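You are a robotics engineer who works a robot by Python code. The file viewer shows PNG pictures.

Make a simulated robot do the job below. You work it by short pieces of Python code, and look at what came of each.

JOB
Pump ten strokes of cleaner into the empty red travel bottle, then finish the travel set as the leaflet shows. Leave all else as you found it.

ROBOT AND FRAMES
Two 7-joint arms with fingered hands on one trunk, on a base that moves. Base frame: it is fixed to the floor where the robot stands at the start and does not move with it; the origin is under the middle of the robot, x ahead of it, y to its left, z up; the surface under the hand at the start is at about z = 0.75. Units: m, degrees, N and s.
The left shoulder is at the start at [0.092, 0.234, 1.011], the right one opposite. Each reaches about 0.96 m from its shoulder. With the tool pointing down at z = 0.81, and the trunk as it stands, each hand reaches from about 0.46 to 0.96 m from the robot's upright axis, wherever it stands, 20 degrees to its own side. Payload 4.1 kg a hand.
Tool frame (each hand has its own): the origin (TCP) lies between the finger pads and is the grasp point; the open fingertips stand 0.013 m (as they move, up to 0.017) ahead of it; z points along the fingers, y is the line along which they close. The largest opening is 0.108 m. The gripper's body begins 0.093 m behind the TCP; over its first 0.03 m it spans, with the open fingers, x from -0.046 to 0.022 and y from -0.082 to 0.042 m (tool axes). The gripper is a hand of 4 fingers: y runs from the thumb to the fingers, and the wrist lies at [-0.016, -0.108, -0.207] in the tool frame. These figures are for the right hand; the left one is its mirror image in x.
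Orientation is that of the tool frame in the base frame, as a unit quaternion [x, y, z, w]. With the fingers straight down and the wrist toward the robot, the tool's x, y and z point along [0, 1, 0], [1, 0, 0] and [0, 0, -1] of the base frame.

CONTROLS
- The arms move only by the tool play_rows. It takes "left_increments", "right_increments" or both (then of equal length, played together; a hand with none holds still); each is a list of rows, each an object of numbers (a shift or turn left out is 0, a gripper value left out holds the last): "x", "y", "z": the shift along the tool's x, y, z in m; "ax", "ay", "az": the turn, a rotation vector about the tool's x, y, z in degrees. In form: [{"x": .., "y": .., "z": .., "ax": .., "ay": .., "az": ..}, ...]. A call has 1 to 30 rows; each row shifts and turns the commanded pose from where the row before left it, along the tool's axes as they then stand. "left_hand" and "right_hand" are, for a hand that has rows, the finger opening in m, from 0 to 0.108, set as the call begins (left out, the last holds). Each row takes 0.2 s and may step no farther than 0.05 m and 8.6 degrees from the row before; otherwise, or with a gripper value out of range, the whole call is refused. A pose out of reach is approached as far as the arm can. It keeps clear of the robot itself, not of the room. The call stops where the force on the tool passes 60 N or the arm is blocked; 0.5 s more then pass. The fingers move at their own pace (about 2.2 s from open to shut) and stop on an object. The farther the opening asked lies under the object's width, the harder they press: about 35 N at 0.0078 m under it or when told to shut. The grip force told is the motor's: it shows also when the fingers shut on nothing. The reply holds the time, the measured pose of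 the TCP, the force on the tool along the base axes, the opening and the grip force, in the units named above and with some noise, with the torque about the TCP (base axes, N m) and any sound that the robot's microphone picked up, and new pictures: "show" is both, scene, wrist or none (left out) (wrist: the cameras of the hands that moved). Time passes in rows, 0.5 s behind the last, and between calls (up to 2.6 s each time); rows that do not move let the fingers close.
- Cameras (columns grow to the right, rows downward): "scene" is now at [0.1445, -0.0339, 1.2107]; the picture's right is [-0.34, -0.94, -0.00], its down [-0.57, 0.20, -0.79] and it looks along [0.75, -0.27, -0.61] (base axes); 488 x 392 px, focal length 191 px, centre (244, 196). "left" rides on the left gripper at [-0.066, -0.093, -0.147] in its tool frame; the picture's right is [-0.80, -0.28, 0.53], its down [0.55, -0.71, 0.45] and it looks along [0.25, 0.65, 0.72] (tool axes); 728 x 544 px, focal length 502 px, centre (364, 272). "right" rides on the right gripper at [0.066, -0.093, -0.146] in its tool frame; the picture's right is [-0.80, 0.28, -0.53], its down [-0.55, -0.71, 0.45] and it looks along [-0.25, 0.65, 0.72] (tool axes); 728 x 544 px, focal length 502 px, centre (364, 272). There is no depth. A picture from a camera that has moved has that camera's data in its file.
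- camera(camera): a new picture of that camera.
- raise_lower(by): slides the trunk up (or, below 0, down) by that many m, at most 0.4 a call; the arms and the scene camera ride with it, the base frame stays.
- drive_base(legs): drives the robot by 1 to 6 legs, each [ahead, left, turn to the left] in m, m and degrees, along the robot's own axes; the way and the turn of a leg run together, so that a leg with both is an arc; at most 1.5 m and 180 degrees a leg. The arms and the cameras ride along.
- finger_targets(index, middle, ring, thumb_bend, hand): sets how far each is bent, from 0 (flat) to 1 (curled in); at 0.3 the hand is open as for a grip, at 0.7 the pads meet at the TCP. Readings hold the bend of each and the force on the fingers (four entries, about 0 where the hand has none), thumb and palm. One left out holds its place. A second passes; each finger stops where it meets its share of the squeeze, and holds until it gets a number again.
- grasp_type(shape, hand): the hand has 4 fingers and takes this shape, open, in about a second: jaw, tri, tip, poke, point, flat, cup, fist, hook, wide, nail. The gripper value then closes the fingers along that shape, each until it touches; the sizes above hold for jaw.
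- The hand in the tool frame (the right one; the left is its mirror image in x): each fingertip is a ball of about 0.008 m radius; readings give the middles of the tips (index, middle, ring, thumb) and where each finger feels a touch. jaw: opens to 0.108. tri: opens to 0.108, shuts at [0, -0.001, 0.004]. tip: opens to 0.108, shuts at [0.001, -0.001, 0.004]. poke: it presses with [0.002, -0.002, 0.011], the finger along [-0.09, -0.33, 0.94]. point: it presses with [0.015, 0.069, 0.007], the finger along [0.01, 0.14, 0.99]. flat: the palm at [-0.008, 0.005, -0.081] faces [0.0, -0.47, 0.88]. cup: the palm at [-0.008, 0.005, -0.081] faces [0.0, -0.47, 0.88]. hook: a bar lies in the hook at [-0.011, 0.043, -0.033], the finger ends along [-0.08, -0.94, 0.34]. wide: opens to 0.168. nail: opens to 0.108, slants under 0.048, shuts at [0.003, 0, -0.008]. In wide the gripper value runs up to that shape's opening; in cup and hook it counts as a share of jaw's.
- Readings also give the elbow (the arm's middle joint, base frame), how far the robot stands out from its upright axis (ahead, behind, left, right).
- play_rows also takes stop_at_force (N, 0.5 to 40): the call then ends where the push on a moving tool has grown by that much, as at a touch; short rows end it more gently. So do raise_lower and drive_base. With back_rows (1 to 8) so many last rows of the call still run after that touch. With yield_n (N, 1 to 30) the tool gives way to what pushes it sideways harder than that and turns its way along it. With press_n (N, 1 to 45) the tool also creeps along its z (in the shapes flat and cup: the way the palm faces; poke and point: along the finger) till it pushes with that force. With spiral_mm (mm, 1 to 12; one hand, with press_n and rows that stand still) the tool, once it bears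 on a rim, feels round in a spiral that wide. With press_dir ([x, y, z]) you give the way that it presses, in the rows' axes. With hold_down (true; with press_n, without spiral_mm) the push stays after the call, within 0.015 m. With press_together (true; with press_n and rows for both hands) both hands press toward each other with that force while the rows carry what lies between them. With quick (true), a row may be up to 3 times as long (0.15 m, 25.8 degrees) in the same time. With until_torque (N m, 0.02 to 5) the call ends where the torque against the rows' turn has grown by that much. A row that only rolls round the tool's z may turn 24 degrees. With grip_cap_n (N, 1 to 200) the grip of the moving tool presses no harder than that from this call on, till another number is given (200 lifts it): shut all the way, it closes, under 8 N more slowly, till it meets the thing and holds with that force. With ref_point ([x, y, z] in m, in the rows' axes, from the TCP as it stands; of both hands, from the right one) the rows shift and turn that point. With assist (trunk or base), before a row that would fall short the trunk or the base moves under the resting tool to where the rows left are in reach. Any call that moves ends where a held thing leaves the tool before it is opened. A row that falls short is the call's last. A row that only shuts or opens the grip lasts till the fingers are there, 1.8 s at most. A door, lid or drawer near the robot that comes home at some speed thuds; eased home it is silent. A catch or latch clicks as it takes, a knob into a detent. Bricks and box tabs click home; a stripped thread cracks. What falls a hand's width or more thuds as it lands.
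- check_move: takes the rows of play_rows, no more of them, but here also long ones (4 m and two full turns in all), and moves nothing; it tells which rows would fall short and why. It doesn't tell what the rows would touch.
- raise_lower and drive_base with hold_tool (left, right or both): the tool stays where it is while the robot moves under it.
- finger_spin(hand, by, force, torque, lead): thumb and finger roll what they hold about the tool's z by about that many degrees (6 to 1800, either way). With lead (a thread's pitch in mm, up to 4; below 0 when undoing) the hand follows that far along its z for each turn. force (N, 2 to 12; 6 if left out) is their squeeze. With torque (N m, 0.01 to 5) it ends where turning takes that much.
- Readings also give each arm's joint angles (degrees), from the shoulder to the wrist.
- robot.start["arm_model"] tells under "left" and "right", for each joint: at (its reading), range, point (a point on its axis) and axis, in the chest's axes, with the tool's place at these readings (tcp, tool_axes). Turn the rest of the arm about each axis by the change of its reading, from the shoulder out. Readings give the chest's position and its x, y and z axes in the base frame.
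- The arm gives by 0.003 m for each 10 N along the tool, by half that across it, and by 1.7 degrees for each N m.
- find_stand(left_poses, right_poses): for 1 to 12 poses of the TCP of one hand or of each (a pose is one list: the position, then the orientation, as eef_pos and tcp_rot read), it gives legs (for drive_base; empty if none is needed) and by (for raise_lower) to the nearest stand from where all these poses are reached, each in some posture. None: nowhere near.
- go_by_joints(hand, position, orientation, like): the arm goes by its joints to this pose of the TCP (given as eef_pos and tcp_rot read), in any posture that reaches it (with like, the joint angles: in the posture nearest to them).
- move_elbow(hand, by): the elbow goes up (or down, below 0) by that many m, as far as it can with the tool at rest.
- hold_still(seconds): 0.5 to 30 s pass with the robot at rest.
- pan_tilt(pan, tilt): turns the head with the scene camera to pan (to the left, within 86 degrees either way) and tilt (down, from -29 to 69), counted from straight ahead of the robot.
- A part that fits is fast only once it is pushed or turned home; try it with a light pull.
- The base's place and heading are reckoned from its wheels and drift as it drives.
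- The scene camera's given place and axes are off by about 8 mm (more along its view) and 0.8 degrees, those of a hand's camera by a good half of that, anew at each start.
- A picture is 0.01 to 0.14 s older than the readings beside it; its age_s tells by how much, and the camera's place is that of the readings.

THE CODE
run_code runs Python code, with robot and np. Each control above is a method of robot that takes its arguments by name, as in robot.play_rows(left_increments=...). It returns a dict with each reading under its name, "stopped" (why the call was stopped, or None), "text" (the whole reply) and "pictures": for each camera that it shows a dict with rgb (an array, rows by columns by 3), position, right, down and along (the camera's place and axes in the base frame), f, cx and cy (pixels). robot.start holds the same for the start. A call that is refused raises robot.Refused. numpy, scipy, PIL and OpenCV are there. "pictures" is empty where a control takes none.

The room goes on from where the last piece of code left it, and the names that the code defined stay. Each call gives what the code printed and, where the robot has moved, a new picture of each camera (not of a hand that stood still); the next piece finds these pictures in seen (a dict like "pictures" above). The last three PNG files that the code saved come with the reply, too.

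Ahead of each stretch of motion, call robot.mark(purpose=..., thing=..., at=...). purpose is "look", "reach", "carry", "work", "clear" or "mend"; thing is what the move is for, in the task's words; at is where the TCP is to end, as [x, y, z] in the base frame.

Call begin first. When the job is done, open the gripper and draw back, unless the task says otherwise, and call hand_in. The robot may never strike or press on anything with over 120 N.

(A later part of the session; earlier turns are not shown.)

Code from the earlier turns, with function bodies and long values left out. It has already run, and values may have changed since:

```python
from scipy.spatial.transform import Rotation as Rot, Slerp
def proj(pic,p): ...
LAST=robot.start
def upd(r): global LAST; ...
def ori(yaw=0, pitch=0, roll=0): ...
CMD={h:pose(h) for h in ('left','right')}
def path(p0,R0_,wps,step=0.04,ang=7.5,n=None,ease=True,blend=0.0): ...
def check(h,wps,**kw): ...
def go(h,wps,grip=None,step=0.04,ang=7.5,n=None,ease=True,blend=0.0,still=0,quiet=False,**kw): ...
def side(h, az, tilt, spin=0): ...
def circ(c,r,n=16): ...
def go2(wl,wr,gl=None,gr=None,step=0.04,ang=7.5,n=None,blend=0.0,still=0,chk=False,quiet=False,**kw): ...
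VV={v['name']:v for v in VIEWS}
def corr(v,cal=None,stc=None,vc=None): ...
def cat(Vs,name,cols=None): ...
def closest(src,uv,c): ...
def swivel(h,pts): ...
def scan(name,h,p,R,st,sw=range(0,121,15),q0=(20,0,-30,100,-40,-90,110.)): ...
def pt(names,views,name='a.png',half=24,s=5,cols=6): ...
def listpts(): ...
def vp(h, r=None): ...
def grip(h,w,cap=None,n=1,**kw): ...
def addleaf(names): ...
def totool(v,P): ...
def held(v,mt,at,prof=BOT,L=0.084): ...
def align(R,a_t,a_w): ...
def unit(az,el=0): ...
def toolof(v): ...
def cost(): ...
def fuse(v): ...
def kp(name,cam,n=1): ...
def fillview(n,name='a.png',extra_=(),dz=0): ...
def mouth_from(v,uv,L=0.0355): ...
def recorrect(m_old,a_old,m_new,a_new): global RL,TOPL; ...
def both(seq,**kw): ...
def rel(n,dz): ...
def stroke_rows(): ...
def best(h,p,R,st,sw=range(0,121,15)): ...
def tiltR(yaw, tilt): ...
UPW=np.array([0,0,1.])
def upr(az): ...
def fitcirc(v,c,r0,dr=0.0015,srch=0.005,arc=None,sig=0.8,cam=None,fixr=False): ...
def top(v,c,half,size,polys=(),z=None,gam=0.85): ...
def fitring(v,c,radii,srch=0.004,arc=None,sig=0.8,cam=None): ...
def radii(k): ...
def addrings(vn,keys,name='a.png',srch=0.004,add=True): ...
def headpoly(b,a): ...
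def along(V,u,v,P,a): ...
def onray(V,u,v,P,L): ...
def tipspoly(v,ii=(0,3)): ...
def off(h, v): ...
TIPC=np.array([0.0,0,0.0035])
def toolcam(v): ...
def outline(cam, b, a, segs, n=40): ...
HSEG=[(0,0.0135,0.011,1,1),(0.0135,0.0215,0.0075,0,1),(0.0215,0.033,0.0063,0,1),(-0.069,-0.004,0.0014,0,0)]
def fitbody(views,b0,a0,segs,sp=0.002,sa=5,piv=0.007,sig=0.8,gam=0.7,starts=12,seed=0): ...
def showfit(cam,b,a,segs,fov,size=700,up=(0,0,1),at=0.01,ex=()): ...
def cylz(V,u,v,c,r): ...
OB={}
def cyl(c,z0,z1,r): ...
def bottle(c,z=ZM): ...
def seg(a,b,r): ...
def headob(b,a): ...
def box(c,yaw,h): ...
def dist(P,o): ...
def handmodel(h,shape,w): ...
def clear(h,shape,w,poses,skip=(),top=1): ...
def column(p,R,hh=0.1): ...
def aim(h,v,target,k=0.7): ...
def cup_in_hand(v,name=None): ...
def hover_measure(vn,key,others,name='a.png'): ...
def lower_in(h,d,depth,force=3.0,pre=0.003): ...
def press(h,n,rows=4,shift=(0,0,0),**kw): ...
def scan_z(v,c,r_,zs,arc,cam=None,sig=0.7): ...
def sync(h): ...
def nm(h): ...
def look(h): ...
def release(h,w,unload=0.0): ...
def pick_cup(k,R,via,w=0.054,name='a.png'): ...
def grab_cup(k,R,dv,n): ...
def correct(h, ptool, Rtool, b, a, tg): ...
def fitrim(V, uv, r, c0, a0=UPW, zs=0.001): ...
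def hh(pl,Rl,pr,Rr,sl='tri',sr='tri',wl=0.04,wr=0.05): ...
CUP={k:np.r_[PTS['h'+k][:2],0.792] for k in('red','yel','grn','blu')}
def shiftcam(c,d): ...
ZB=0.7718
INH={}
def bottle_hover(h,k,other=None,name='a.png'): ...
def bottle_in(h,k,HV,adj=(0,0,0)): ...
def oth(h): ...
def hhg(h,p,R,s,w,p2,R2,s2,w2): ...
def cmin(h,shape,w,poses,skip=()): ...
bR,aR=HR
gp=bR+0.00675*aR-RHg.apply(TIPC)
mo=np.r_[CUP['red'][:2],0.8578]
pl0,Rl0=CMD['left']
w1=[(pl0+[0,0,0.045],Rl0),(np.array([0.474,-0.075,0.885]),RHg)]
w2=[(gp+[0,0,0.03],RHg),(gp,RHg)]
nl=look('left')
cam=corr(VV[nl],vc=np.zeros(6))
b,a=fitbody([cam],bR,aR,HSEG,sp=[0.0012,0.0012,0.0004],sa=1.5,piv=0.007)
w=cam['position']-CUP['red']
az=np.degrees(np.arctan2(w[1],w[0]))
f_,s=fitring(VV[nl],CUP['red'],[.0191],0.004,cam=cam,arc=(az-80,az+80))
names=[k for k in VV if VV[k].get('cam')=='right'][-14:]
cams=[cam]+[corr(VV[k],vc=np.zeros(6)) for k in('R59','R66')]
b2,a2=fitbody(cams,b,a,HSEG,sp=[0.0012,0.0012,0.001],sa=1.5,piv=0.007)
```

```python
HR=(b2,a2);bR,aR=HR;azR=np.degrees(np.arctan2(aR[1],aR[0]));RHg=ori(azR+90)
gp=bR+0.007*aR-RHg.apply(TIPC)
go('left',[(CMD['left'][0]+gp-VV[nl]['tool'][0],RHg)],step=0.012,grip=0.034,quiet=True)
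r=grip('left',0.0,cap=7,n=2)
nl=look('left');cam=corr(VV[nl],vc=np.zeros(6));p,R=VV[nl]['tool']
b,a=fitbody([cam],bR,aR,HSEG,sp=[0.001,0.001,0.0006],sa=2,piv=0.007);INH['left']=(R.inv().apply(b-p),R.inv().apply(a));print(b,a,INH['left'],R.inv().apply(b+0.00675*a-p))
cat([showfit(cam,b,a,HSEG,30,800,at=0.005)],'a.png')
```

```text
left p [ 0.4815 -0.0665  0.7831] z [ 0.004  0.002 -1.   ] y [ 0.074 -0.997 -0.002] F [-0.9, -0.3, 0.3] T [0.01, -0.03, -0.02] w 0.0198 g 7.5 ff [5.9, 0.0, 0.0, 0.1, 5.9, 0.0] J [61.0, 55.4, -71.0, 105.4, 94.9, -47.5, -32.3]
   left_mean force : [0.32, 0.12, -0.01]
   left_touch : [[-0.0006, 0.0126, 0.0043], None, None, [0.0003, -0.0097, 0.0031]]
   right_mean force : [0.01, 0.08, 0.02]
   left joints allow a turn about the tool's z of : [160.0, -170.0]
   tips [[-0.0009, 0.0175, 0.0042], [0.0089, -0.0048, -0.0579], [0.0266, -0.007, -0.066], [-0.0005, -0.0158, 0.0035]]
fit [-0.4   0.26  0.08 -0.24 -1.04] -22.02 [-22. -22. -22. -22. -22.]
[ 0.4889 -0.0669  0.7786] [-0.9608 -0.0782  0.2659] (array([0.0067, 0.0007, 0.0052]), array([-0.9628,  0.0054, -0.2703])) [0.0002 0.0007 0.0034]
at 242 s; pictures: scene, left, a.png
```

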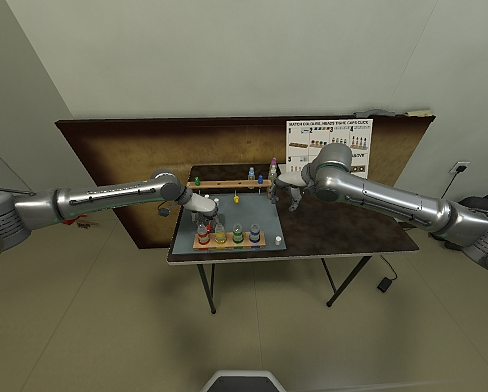

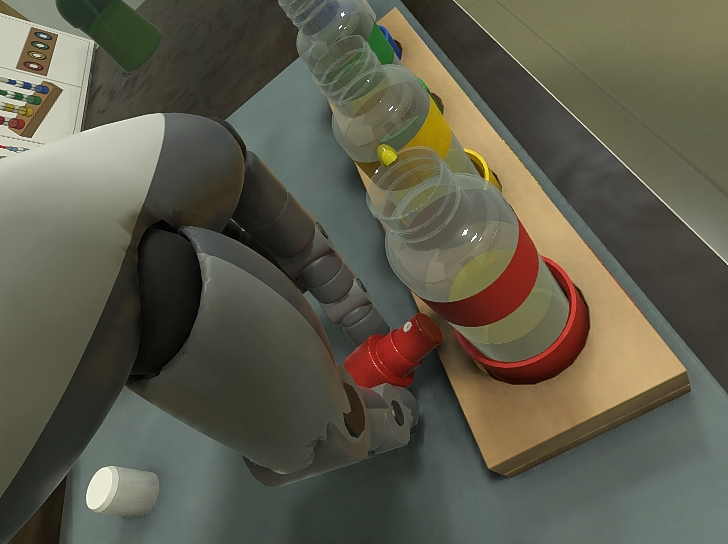

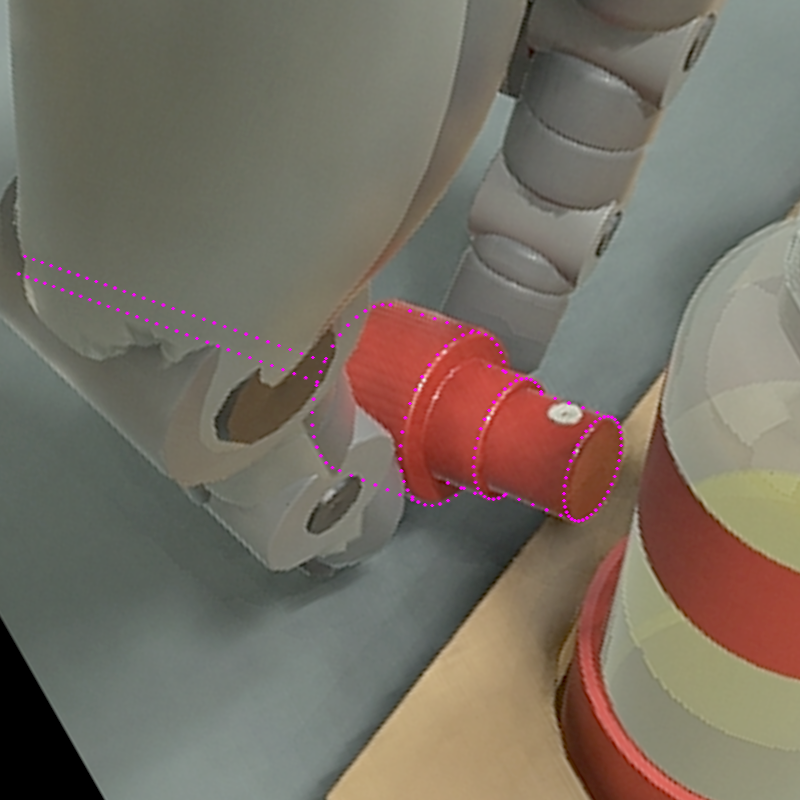

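```python
b_t,a_t=INH['left'];RUp=align(side('left',-95,75),a_t,UPW);pl0,Rl0=CMD['left']
hovR=mo+[0,0,0.069+0.009]-RUp.apply(b_t)
wl=[(pl0+[0.008,0,0.06],Rl0),(hovR+[0.03,0.0,0.006],Slerp([0,1],Rot.concatenate([Rl0,RUp]))([0.75])[0]),(hovR,RUp)]
wr=[(np.array([0.468,-0.205,0.925]),ori(72))]
P=path(pl0,Rl0,wl,step=0.006,ang=3,blend=3)
pts=np.array([p+R.apply(b_t+a_t*s) for p,R in P[3:] for s in(-0.069,-0.04,0.033)])
print({k:round(1000*min(dist(pts,o).min() for o in OB[k]),1) for k in('bred','byel','cap3','mat','holder')})
Pl=path(pl0,Rl0,wl,n=20);Pr=path(*CMD['right'],wr,n=20);print(min(hh(*x,*y,'tip','tip',0.022,0.05) for x,y in zip(Pl,Pr)))
r=go2(wl,wr,chk=True,blend=0.6,step=0.03,ang=8)
if 'every row' in r['text']:
    robot.mark(purpose='carry',thing='red head',at=(hovR-[0,0,0.084]).tolist())
    upd(robot.grasp_type(shape='tip',hand='right'))
    go2(wl,wr,gr=0.04,blend=0.6,step=0.03,ang=8,still=1)
    nl=look('left');nr=look('right');cl=corr(VV[nl],vc=np.zeros(6));cr=corr(VV[nr],vc=np.zeros(6));p,R=VV[nl]['tool']
    b,a=fitbody([cl],p+R.apply(b_t),R.apply(a_t),HSEG,sp=0.0007,sa=3,piv=0.007);print(b,a,'tip',b-0.069*a,mo)
    cat([showfit(c_,b,a,HSEG,40,800,at=-0.03,ex=[circ(mo,.009,36)]) for c_ in(cl,cr)],'a.png')
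```

```text
{'bred': np.float64(9.0), 'byel': np.float64(39.1), 'cap3': np.float64(42.7), 'mat': np.float64(19.0), 'holder': np.float64(27.6)}
(np.float64(94.5), 'index', 'index')
17 every row is in reach
left fingertips at the last pose, as now bent (base frame): [[0.444, -0.061, 0.945], [0.429, 0.003, 0.952], [0.427, 0.016, 0.937], [0.412, -0.057, 0.944]]
right fingertips at the last pose, as now bent (base frame): [[0.47, -0.171, 0.918], [0.489, -0.176, 0.919], [0.493, -0.22, 0.983], [0.463, -0.237, 0.92]]
left p [ 0.4281 -0.0572  0.9439] z [-0.087 -0.959 -0.27 ] y [ 0.996 -0.091  0.004] F [0.3, -0.4, 0.2] T [-0.01, 0.01, 0.02] w 0.0192 g 7.5 ff [5.8, 0.0, 0.0, 0.0, 5.8, 0.0] J [48.7, 80.5, -63.3, 127.4, 140.6, 2.0, 18.0]
right p [ 0.4704 -0.2059  0.9237] z [-0.005 -0.003 -1.   ] y [ 0.308  0.951 -0.005] F [0.5, -0.4, -0.2] T [0.01, 0.0, 0.02] w 0.0372 g 0.0 ff [0.1, 0.0, 0.1, 0.0, 0.0, 0.0] J [65.3, 43.2, -55.6, 114.7, 75.8, -65.7, 8.2]
   left_touch : [[-0.0011, 0.0125, 0.0041], None, None, [-0.0002, -0.0096, 0.0035]]
   left joints allow a turn about the tool's z of : [210.0, -170.0]
   right joints allow a turn about the tool's z of : [150.0, -180.0]
   left err mm [-0.5 -1.3  0.3] deg [-0.    0.1  -0.24]
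   right err mm [ 2.4 -0.9 -1.3] deg [-0.19  0.26  0.05]
fit [ 0.16 -0.14  0.44  0.36  0.59] -30.1 [-30.1 -30.1 -30.1 -30.1 -30.1]
[ 0.429  -0.0607  0.9369] [-0.0082  0.0073  0.9999] tip [ 0.4296 -0.0612  0.8679] [ 0.4291 -0.0591  0.8578]
at 247 s; pictures: scene, right, left, a.png
```

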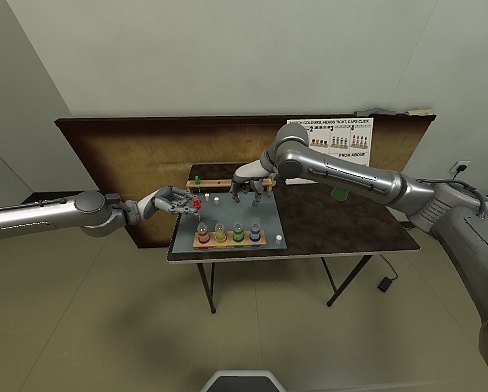

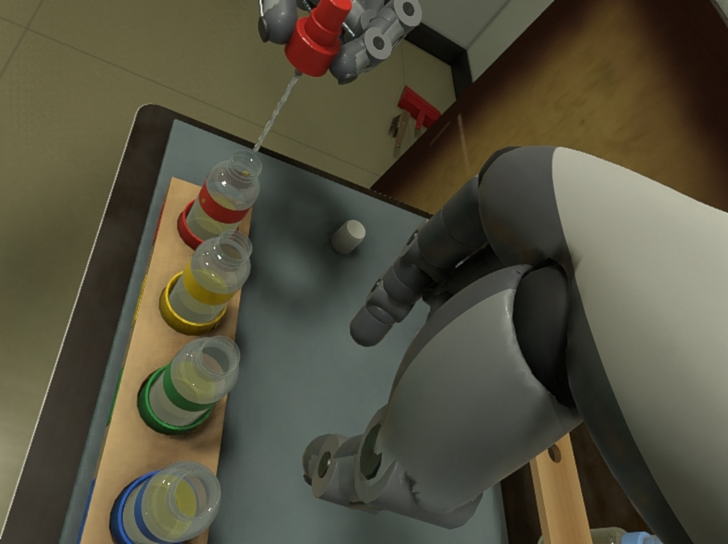

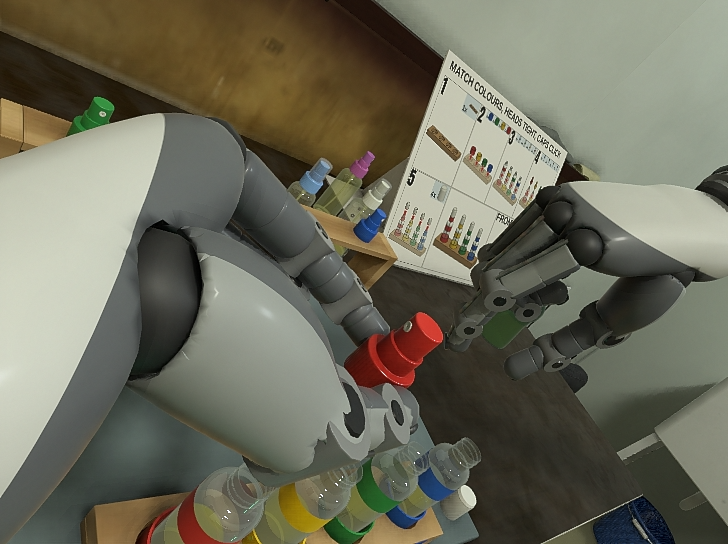

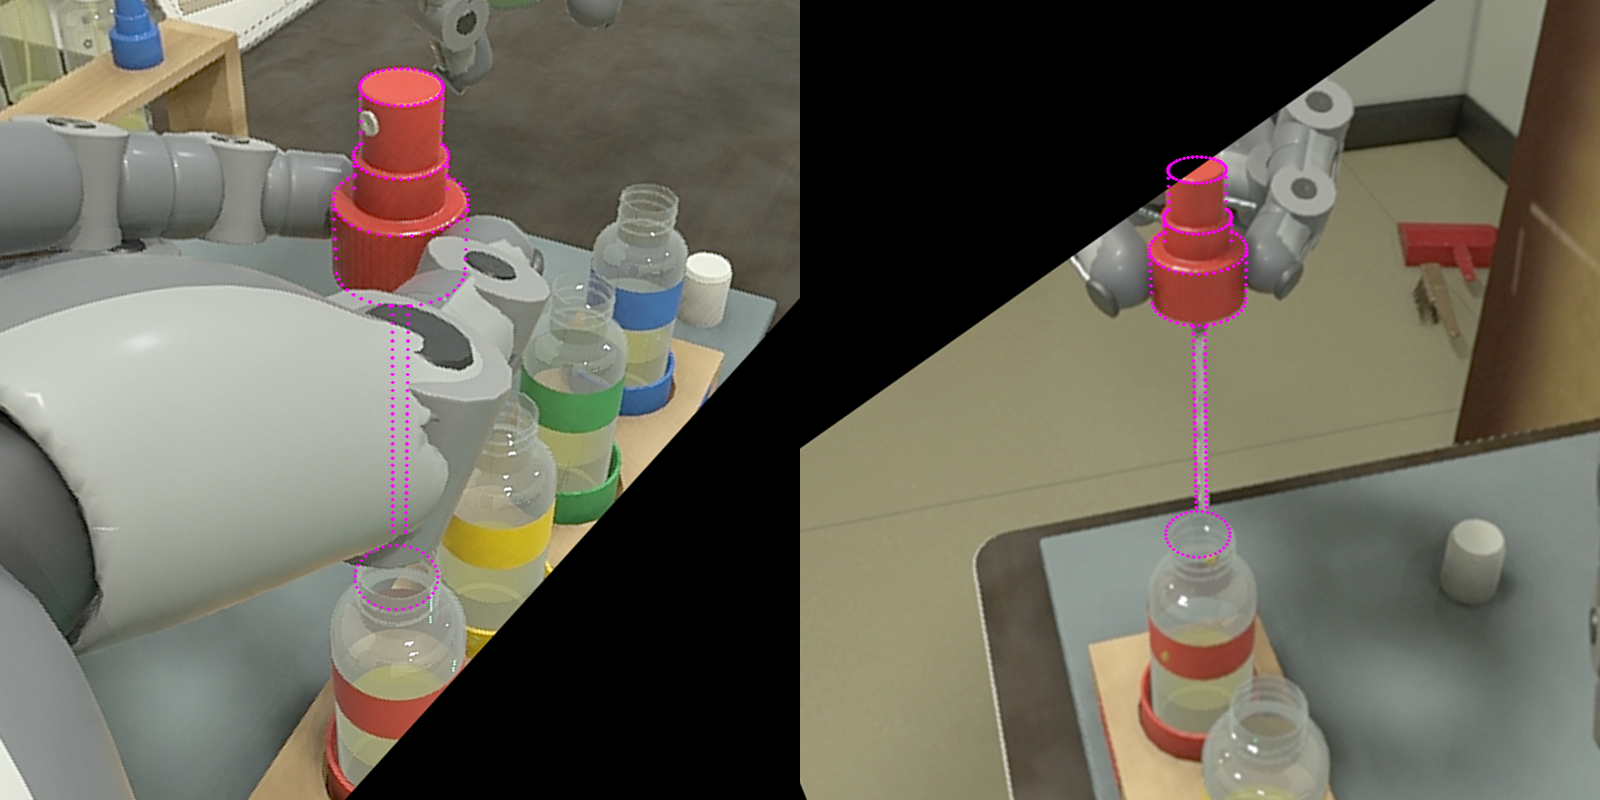

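```python
NSEG=[(0.025,0.045,0.016,0,0),(0.045,0.060,0.0161,1,1),(0.076,0.086,0.009,0,1)]
BP={k:(np.r_[CUP[k][:2],ZB],UPW) for k in CUP}
def two(k,h,tube=True,name='a.png',fov=30,at=-0.01,cams=None,pr=True):
    nl=look('left');nr=look('right');C={'left':corr(VV[nl],vc=np.zeros(6)),'right':corr(VV[nr],vc=np.zeros(6))};p,R=VV[nl if h=='left' else nr]['tool']
    cs=[C[x] for x in (cams or('left','right'))]
    bb,ab=fitbody(cs,*BP[k],NSEG,sp=[0.001,0.001,0.0005],sa=1.2,piv=0.07);m=bb+0.086*ab
    S=HSEG if tube else HSEG[:3]
    b,a=fitbody(cs,p+R.apply(INH[h][0]),R.apply(INH[h][1]),S,sp=0.0008,sa=2,piv=0.007)
    INH[h]=(R.inv().apply(b-p),R.inv().apply(a))
    print(' mouth',m,ab,'\n head',b,a,'mouth-base mm',((m-b)*1000).round(1),'mouth-tip',((m-b+0.069*a)*1000).round(1))
    cat([showfit(c_,b,a,S,fov,800,at=at,ex=[np.vstack([outline(c_,bb,ab,NSEG)[0]]*2)]) for c_ in C.values()],name)
    return p,R,b,a,m,ab
HV=two('red','left',fov=40,at=-0.05)
```

```text
fit [ 1.07 -2.33 -0.2  -0.15 -1.08] -52.14 [-52.1 -52.1 -52.1 -52.1 -52.1]
fit [ 0.06  0.39  0.71 -0.07  1.16] -61.99 [-62. -62. -62. -62. -62.]
 mouth [ 0.4304 -0.0615  0.8576] [ 0.0186 -0.0045  0.9998] 
 head [ 0.429  -0.0602  0.9372] [-0.0189  0.0008  0.9998] mouth-base mm [  1.4  -1.4 -79.6] mouth-tip [  0.1  -1.3 -10.6]
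at 247 s; pictures: a.png
```

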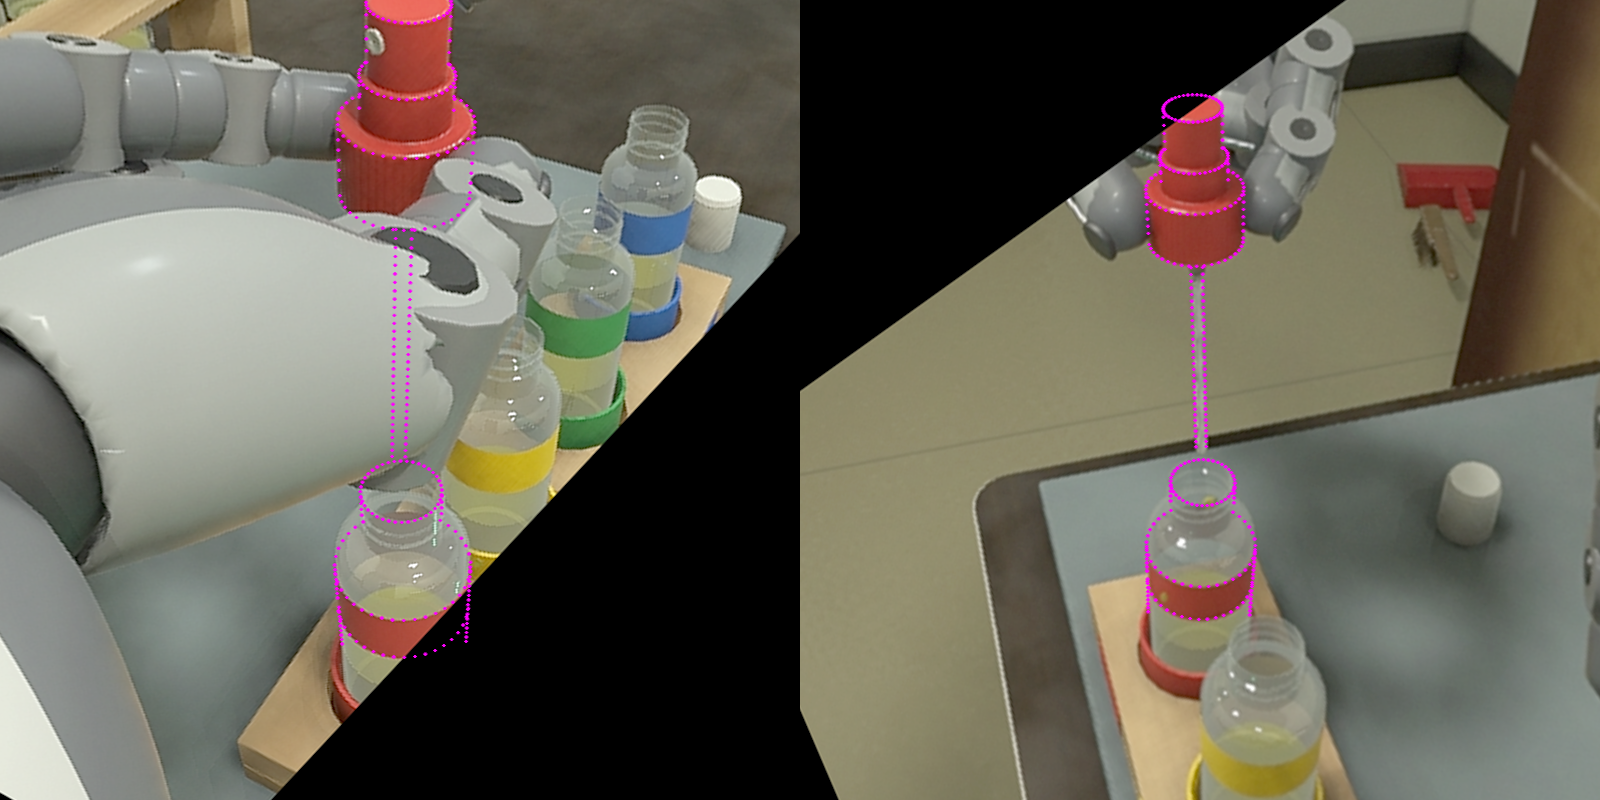

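```python
p,R,b,a,m,ab=HV;BP['red']=(m-0.086*ab,ab)
pn,Rn=correct('left',p,R,b,a,m+[0,0,0.005])
r=go('left',[(pn+[0,0,0.06],Rn),(pn,Rn)],step=0.014,still=1)
HV=two('red','left',tube=False,fov=26,at=-0.008)
```

```text
left p [ 0.4306 -0.0565  0.8721] z [-0.092 -0.958 -0.27 ] y [ 0.996 -0.092 -0.01 ] F [0.4, -0.1, 0.4] T [-0.01, 0.0, -0.03] w 0.0192 g 7.1 ff [5.9, 0.1, 0.0, 0.1, 5.8, 0.0] J [36.2, 72.5, -56.8, 121.4, 133.2, -1.3, 15.8]
   left_touch : [[-0.001, 0.0119, 0.0043], None, None, [-0.0002, -0.0101, 0.0038]]
   left joints allow a turn about the tool's z of : [200.0, -180.0]
   err mm [0.4 0.8 3. ] deg [ 0.03 -0.22 -0.3 ]
fit [-0.05  0.15 -0.2  -1.81  0.39] -42.23 [-42.2 -42.2 -42.2 -42.2 -42.2]
fit [ 0.25 -0.54 -0.6  -0.69 -0.59] -68.04 [-68. -68. -68. -68. -68.]
 mouth [ 0.4302 -0.0619  0.8574] [ 0.0088 -0.0352  0.9993] 
 head [ 0.4312 -0.0604  0.8637] [ 0.0034 -0.0122  0.9999] mouth-base mm [-1.  -1.5 -6.3] mouth-tip [-0.8 -2.3 62.7]
at 249 s; pictures: scene, left, a.png
```

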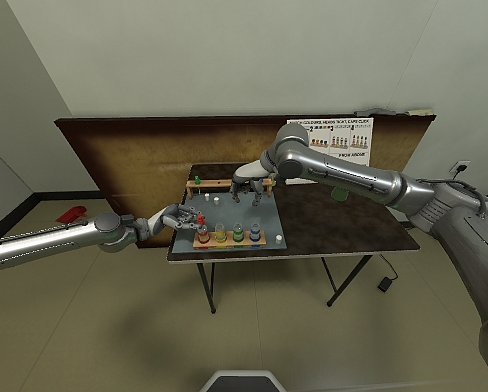

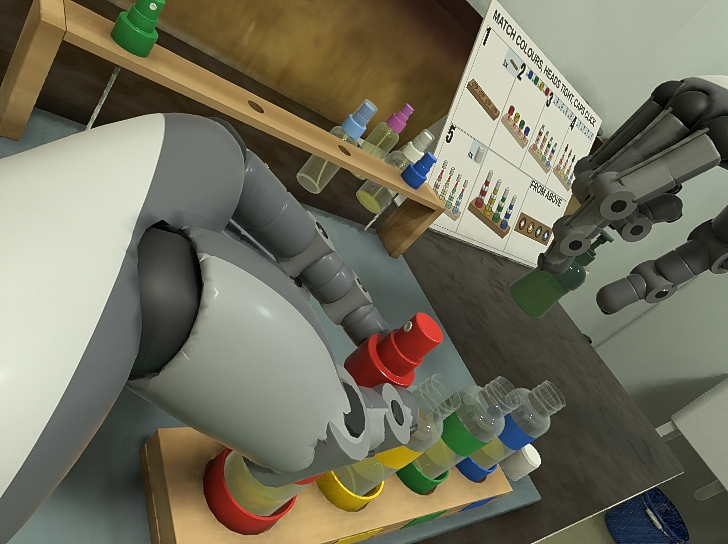

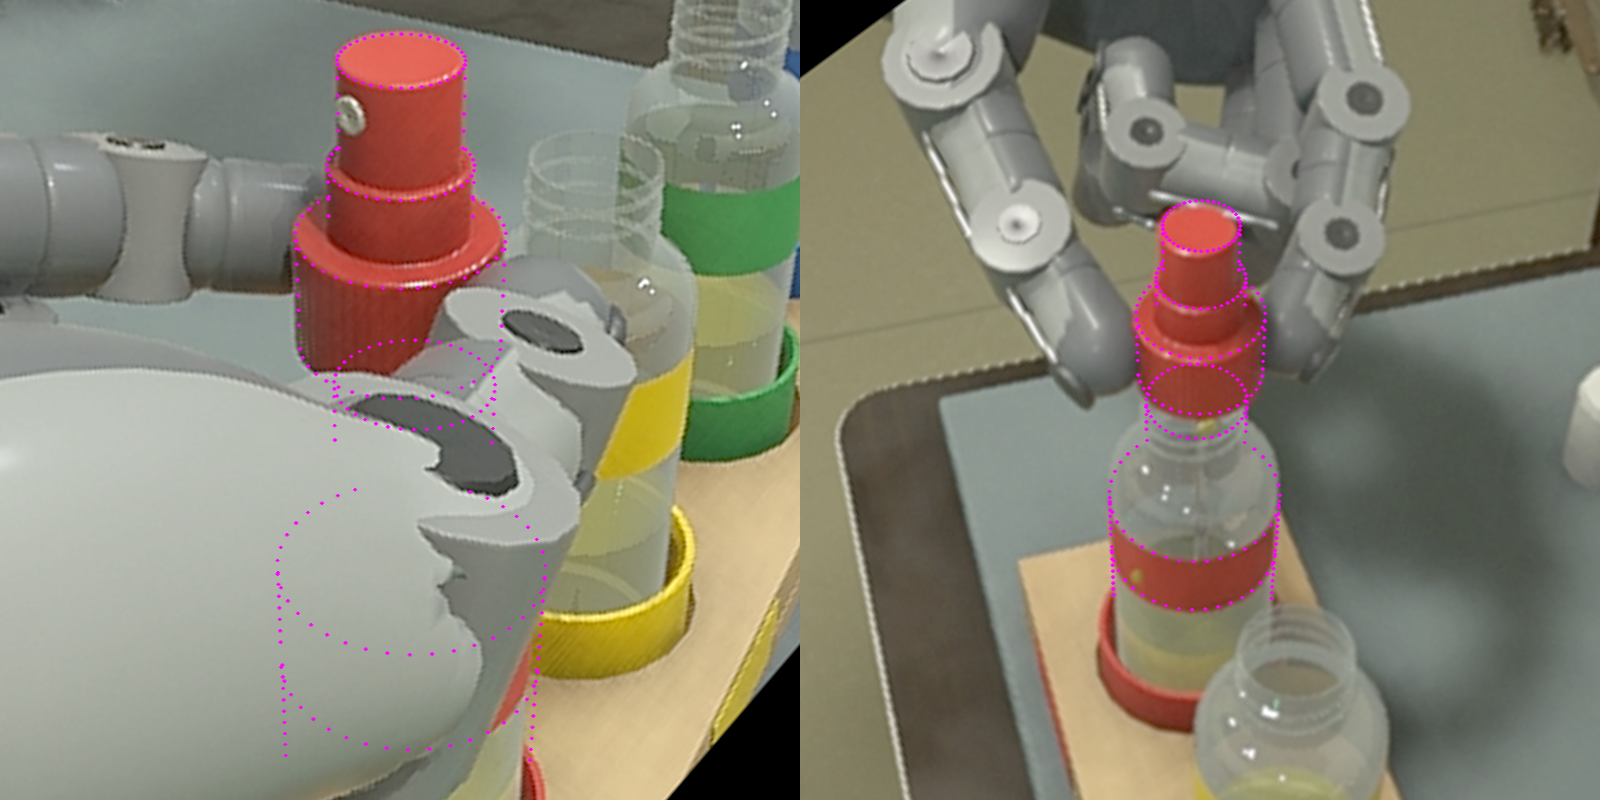

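```python
p0,R0c=CMD['left'];sh=np.array([-0.0009,-0.0011,0])
r=go('left',[(p0+sh+[0,0,-0.003],R0c),(p0+sh+[0,0,-0.02],R0c)],step=0.003,ease=False,stop_at_force=2.5)
print((CMD['left'][0]-p0)*1000)
HV=two('red','left',tube=False,fov=22,at=-0.003)
```

```text
STOPPED: stopped in row 5 (left hand): the force on the tool changed by as much as was asked; the commanded pose now lies on the row's line, as far along as the tool got
left p [ 0.4285 -0.0597  0.8661] z [-0.089 -0.959 -0.268] y [ 0.996 -0.091 -0.007] F [0.7, -0.4, 3.3] T [0.01, -0.06, 0.01] w 0.017 g 6.7 ff [6.1, 0.1, 0.1, 0.0, 6.0, 0.0] J [35.3, 71.7, -56.7, 121.1, 132.5, -1.2, 15.5]
   left_touch : [[0.0001, 0.0118, 0.0055], None, None, [0.0002, -0.0099, 0.0028]]
   left joints allow a turn about the tool's z of : [200.0, -180.0]
   stopped in row 5 (left hand) : the force on the tool changed by as much as was asked; the commanded pose now lies on the row's line, as far along as the tool got
   err mm [-0.8 -1.3 17. ] deg [-0.1  -0.34 -0.2 ]
[-1.6897 -2.4392 -4.7763]
fit [-0.34  0.26  0.08 -0.85  0.79] -41.88 [-41.9 -41.9 -41.9 -41.9 -41.9]
fit [ 0.1  -0.52  0.32 -8.72  0.26] -63.59 [-63.6 -63.6 -63.6 -63.6 -63.6]
 mouth [ 0.4299 -0.0615  0.8577] [ 0.0035 -0.018   0.9998] 
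 head [ 0.4296 -0.063   0.8576] [-0.0175 -0.1613  0.9868] mouth-base mm [0.2 1.5 0.1] mouth-tip [-1.  -9.6 68.1]
at 251 s; pictures: scene, left, a.png
```

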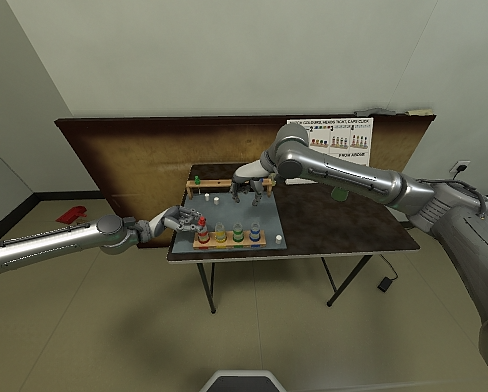

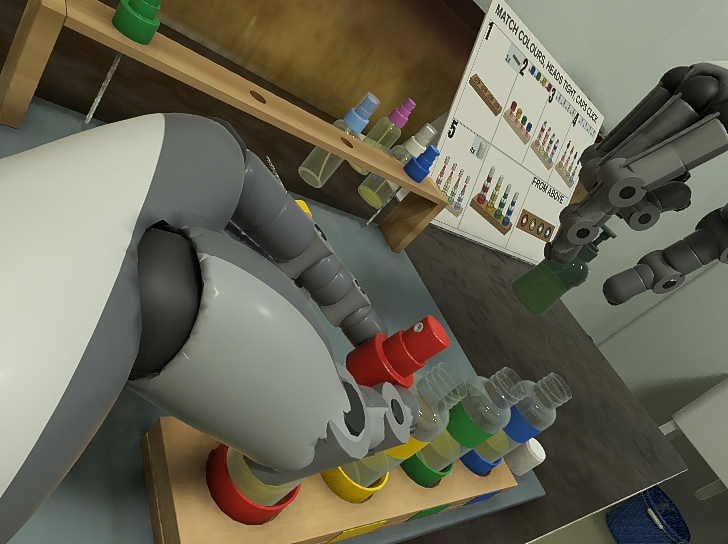

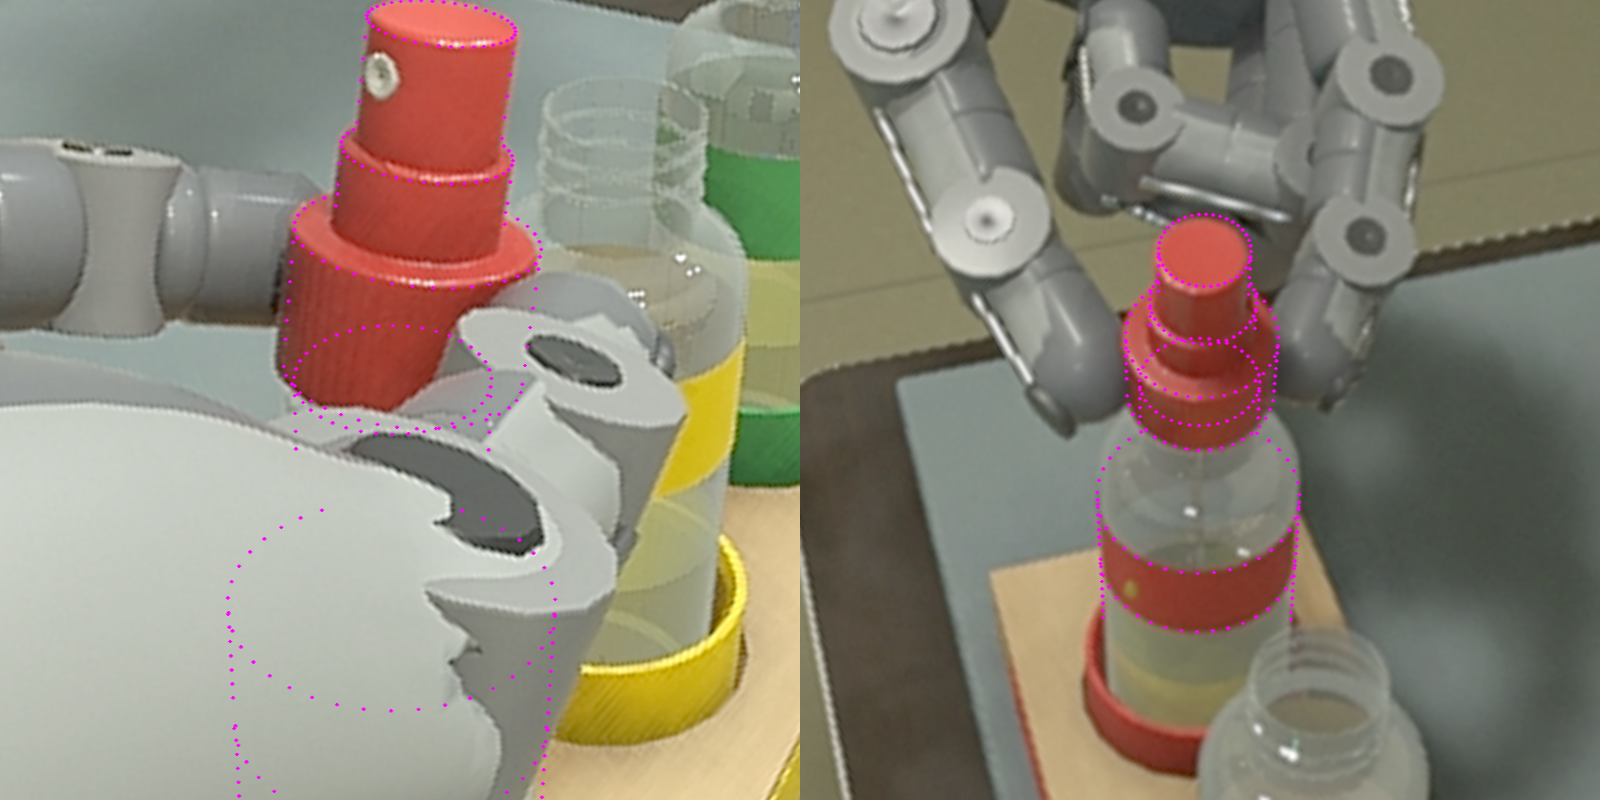

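```python
HV=two('red','left',tube=False,fov=16,at=0.003)
HV=two('red','left',tube=False,fov=16,at=0.003)
print(HV[0],CMD['left'][0],LAST['left_ft_force'])
```

```text
fit [-0.31  0.25  0.09 -0.87  0.73] -41.43 [-41.4 -41.4 -41.4 -41.4 -41.4]
fit [ 0.1   0.22 -0.15 -2.07  0.83] -68.6 [-68.6 -68.6 -68.6 -68.6 -68.6]
 mouth [ 0.4299 -0.0615  0.8577] [ 0.0045 -0.0184  0.9998] 
 head [ 0.4299 -0.0625  0.8575] [-0.0355 -0.1952  0.9801] mouth-base mm [0.  1.  0.2] mouth-tip [ -2.4 -12.4  67.8]
fit [-0.35  0.27  0.13 -0.73  0.79] -41.6 [-41.6 -41.6 -41.6 -41.6 -41.6]
fit [ 0.02  0.2  -0.02 -0.45  0.08] -68.42 [-68.4 -68.4 -68.4 -68.4 -68.4]
 mouth [ 0.4298 -0.0614  0.8577] [ 0.0036 -0.0159  0.9999] 
 head [ 0.4299 -0.0623  0.8575] [-0.0377 -0.2027  0.9785] mouth-base mm [-0.1  0.8  0.2] mouth-tip [ -2.7 -13.1  67.7]
[ 0.4287 -0.0602  0.8649] [ 0.4285 -0.0597  0.8643] [0.7, -0.4, 3.3]
at 251 s; pictures: a.png
```

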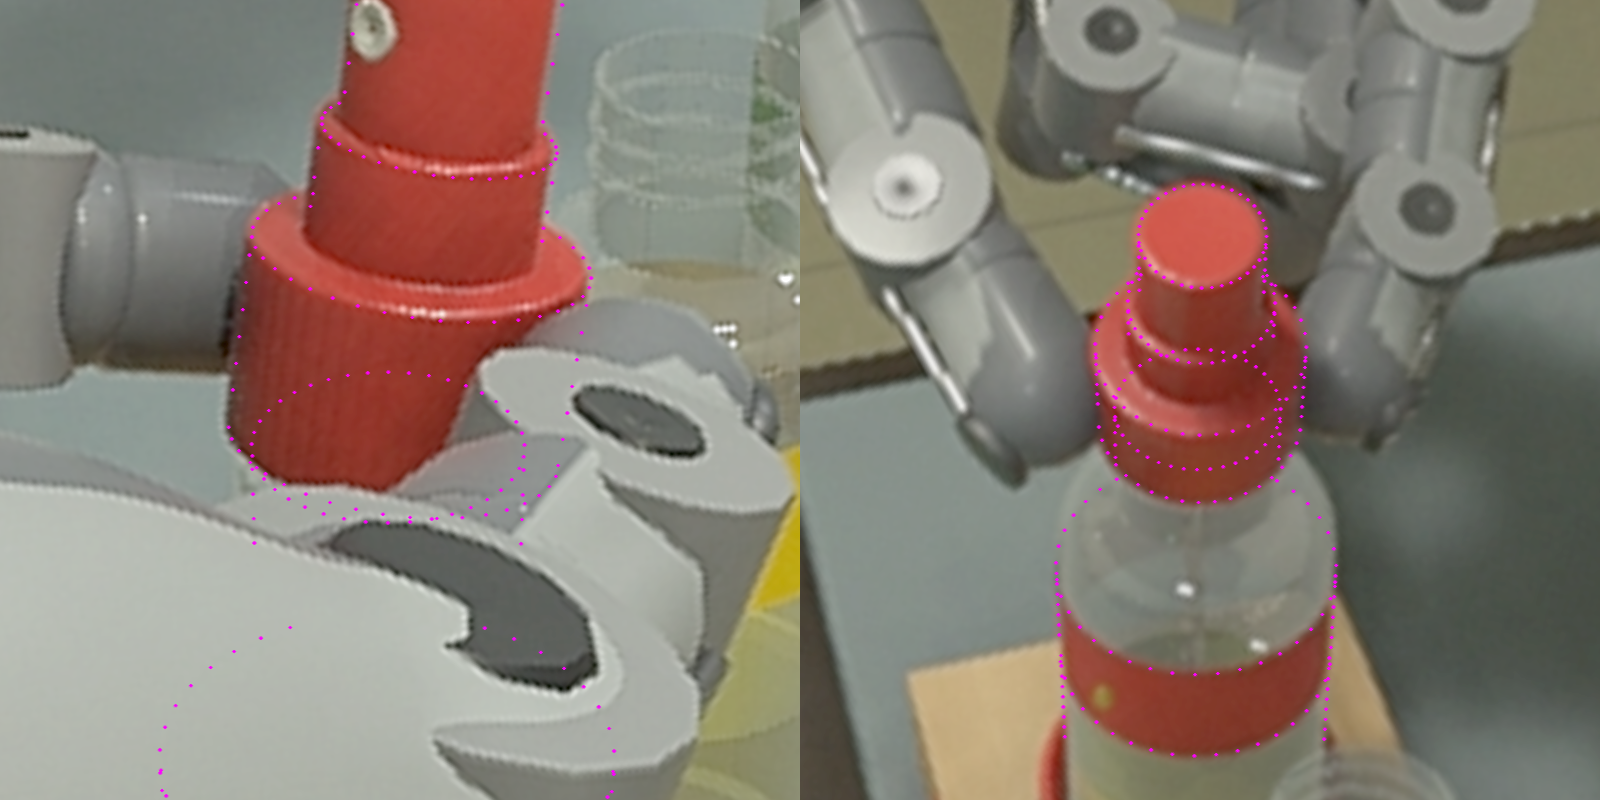

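```python
p,R,b,a,m,ab=HV
pn,Rn=correct('left',p,R,b,a,np.array([0.4299,-0.0600,0.8615]));print((pn-CMD['left'][0])*1000)
robot.mark(purpose='mend',thing='red head',at=pn.tolist())
p0,R0c=CMD['left']
check('left',[(pn,Rn),(pn-[0,0,0.012],Rn)])
r=go('left',[(pn,Rn)],n=4,still=1)
HV=two('red','left',tube=False,fov=16,at=0.0)
```

```text
[0.2796 3.7423 3.4548]
3 every row is in reach
left fingertips at the last pose, as now bent (base frame): [[0.445, -0.06, 0.854], [0.432, 0.009, 0.85], [0.431, 0.019, 0.833], [0.413, -0.056, 0.855]]
left p [ 0.4279 -0.0542  0.8666] z [-0.095 -0.993 -0.07 ] y [ 0.995 -0.093 -0.033] F [-0.6, -0.3, -0.5] T [-0.03, 0.01, -0.02] w 0.0168 g 6.2 ff [5.8, 0.1, 0.0, 0.0, 5.8, 0.0] J [17.6, 60.9, -34.0, 115.8, 134.2, -14.7, 13.4]
   left_touch : [[-0.0006, 0.0125, 0.0059], None, None, [0.0001, -0.0093, 0.0029]]
   left joints allow a turn about the tool's z of : [190.0, -180.0]
   err mm [-0.9  1.8 -1.1] deg [0.37 0.37 0.07]
fit [-0.51  0.05  1.08  2.08 -0.02] -41.64 [-41.6 -41.6 -41.5 -41.5 -41.5]
fit [ 0.36 -0.08 -0.41  8.08 -2.09] -68.62 [-68.6 -68.6 -68.6 -68.6 -68.6]
 mouth [ 0.43   -0.0609  0.8587] [0.0224 0.0315 0.9993] 
 head [ 0.4292 -0.0595  0.8592] [0.056  0.1295 0.99  ] mouth-base mm [ 0.8 -1.4 -0.6] mouth-tip [ 4.7  7.6 67.7]
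at 252 s; pictures: scene, left, a.png
```

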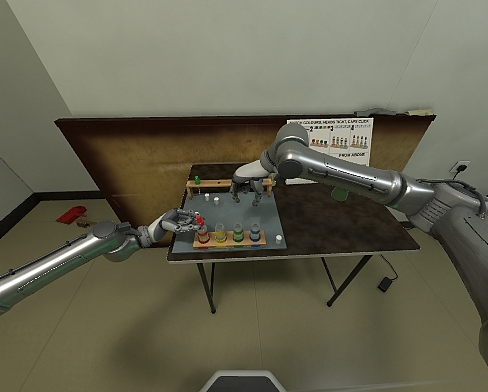

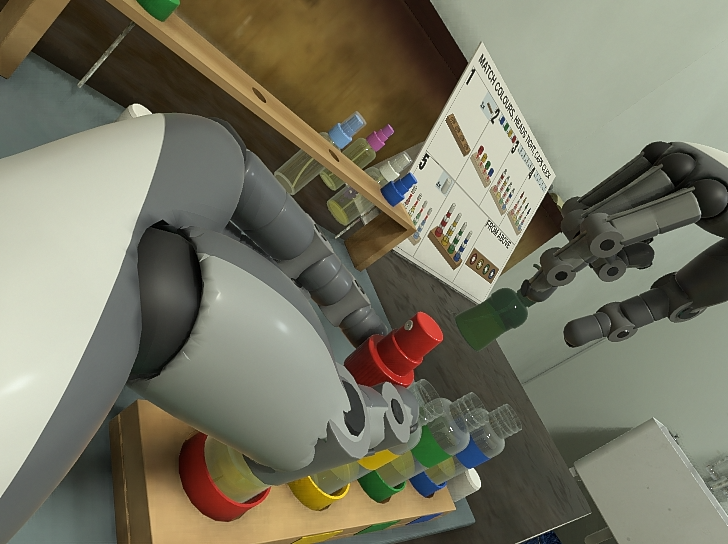

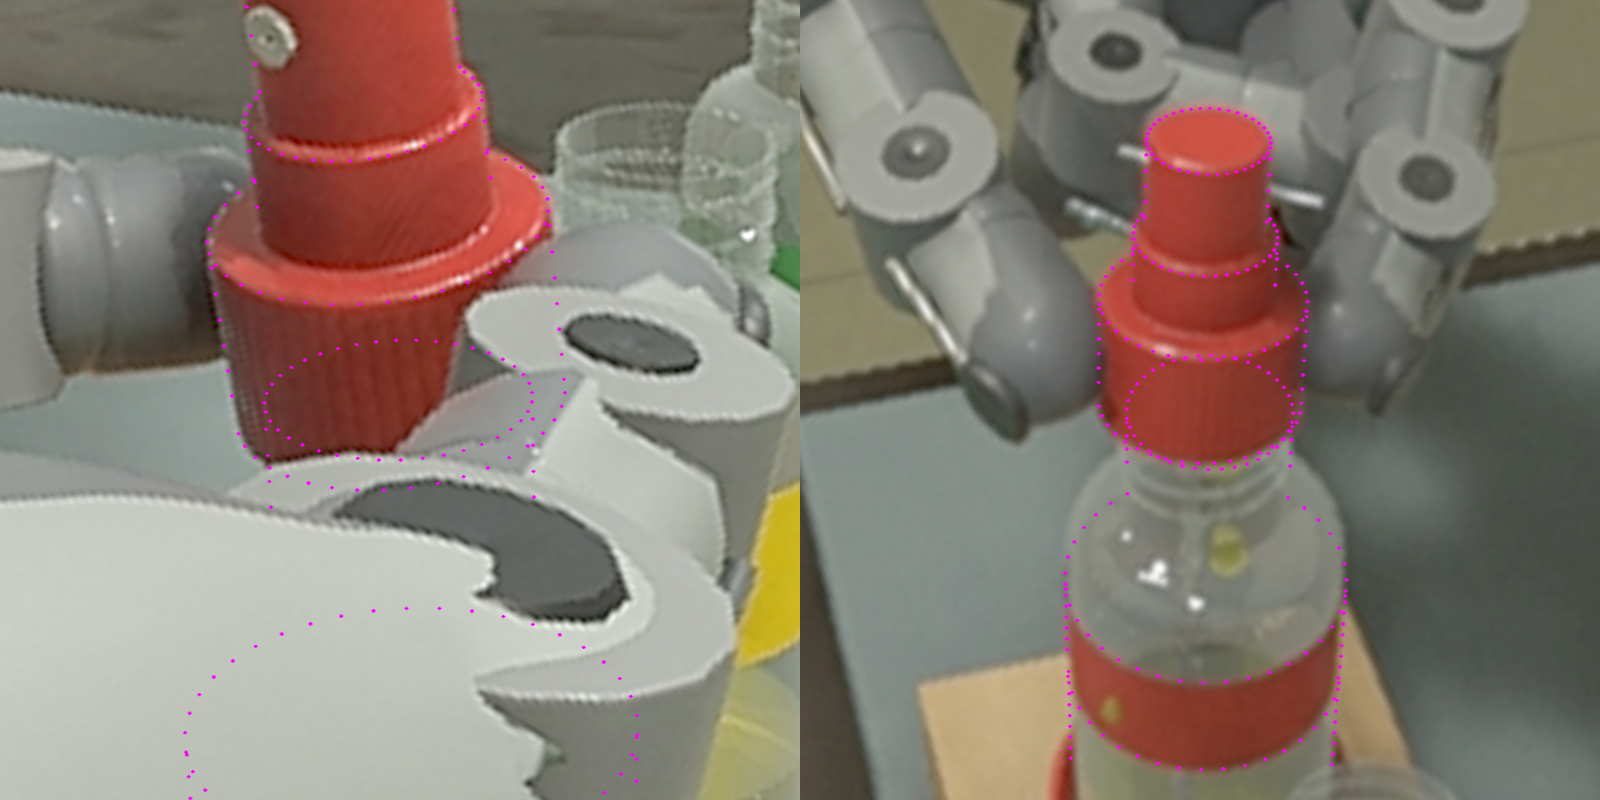

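```python
HV=two('red','left',tube=False,fov=16,at=0.0)
p,R,b,a,m,ab=HV;print(p,INH['left'])
pn,Rn=correct('left',p,R,b,a,np.array([0.4302,-0.0599,0.8625]));print((pn-CMD['left'][0])*1000)
r=go('left',[(pn,Rn)],n=3,still=1)
HV=two('red','left',tube=False,fov=16,at=0.0);print(HV[0])
```

```text
fit [-0.15  1.45 -0.28  1.59  0.11] -42.4 [-42.4 -42.4 -42.4 -42.4 -42.4]
fit [-0.05 -0.26  0.04  0.91 -0.08] -74.09 [-74.1 -74.1 -74.1 -74.1 -74.1]
 mouth [ 0.4303 -0.0596  0.8573] [0.0194 0.0233 0.9995] 
 head [ 0.4291 -0.0599  0.8593] [0.0587 0.145  0.9877] mouth-base mm [ 1.2  0.3 -2. ] mouth-tip [ 5.2 10.3 66.2]
[ 0.4283 -0.055   0.8665] (array([0.0068, 0.0015, 0.0053]), array([-0.9756,  0.0124, -0.2192]))
[ 0.6412 -1.0748  3.7743]
left p [ 0.4303 -0.056   0.8701] z [-0.092 -0.972 -0.218] y [ 0.995 -0.098  0.017] F [-0.4, -0.1, -0.3] T [0.02, -0.02, -0.04] w 0.0168 g 7.1 ff [5.8, 0.0, 0.1, 0.0, 5.8, 0.1] J [27.0, 68.4, -46.0, 119.9, 129.9, -6.4, 15.8]
   left_touch : [[-0.0002, 0.0117, 0.0038], None, None, [0.0001, -0.0091, 0.0027]]
   left joints allow a turn about the tool's z of : [190.0, -180.0]
   err mm [ 0.9  1.  -1.4] deg [ 0.25  0.05 -0.27]
fit [-0.14  0.78  0.15  1.35 -0.41] -42.2 [-42.2 -42.2 -42.2 -42.2 -42.2]
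fit [-0.13  0.37  0.36  0.77  0.24] -72.93 [-72.9 -72.9 -72.9 -72.9 -72.9]
 mouth [ 0.4304 -0.0604  0.8577] [0.0279 0.0183 0.9994] 
 head [ 0.4307 -0.0603  0.8622] [-0.0072  0.0147  0.9999] mouth-base mm [-0.2 -0.1 -4.5] mouth-tip [-0.7  0.9 64.5]
[ 0.4295 -0.0567  0.8696]
at 253 s; pictures: scene, left, a.png
```

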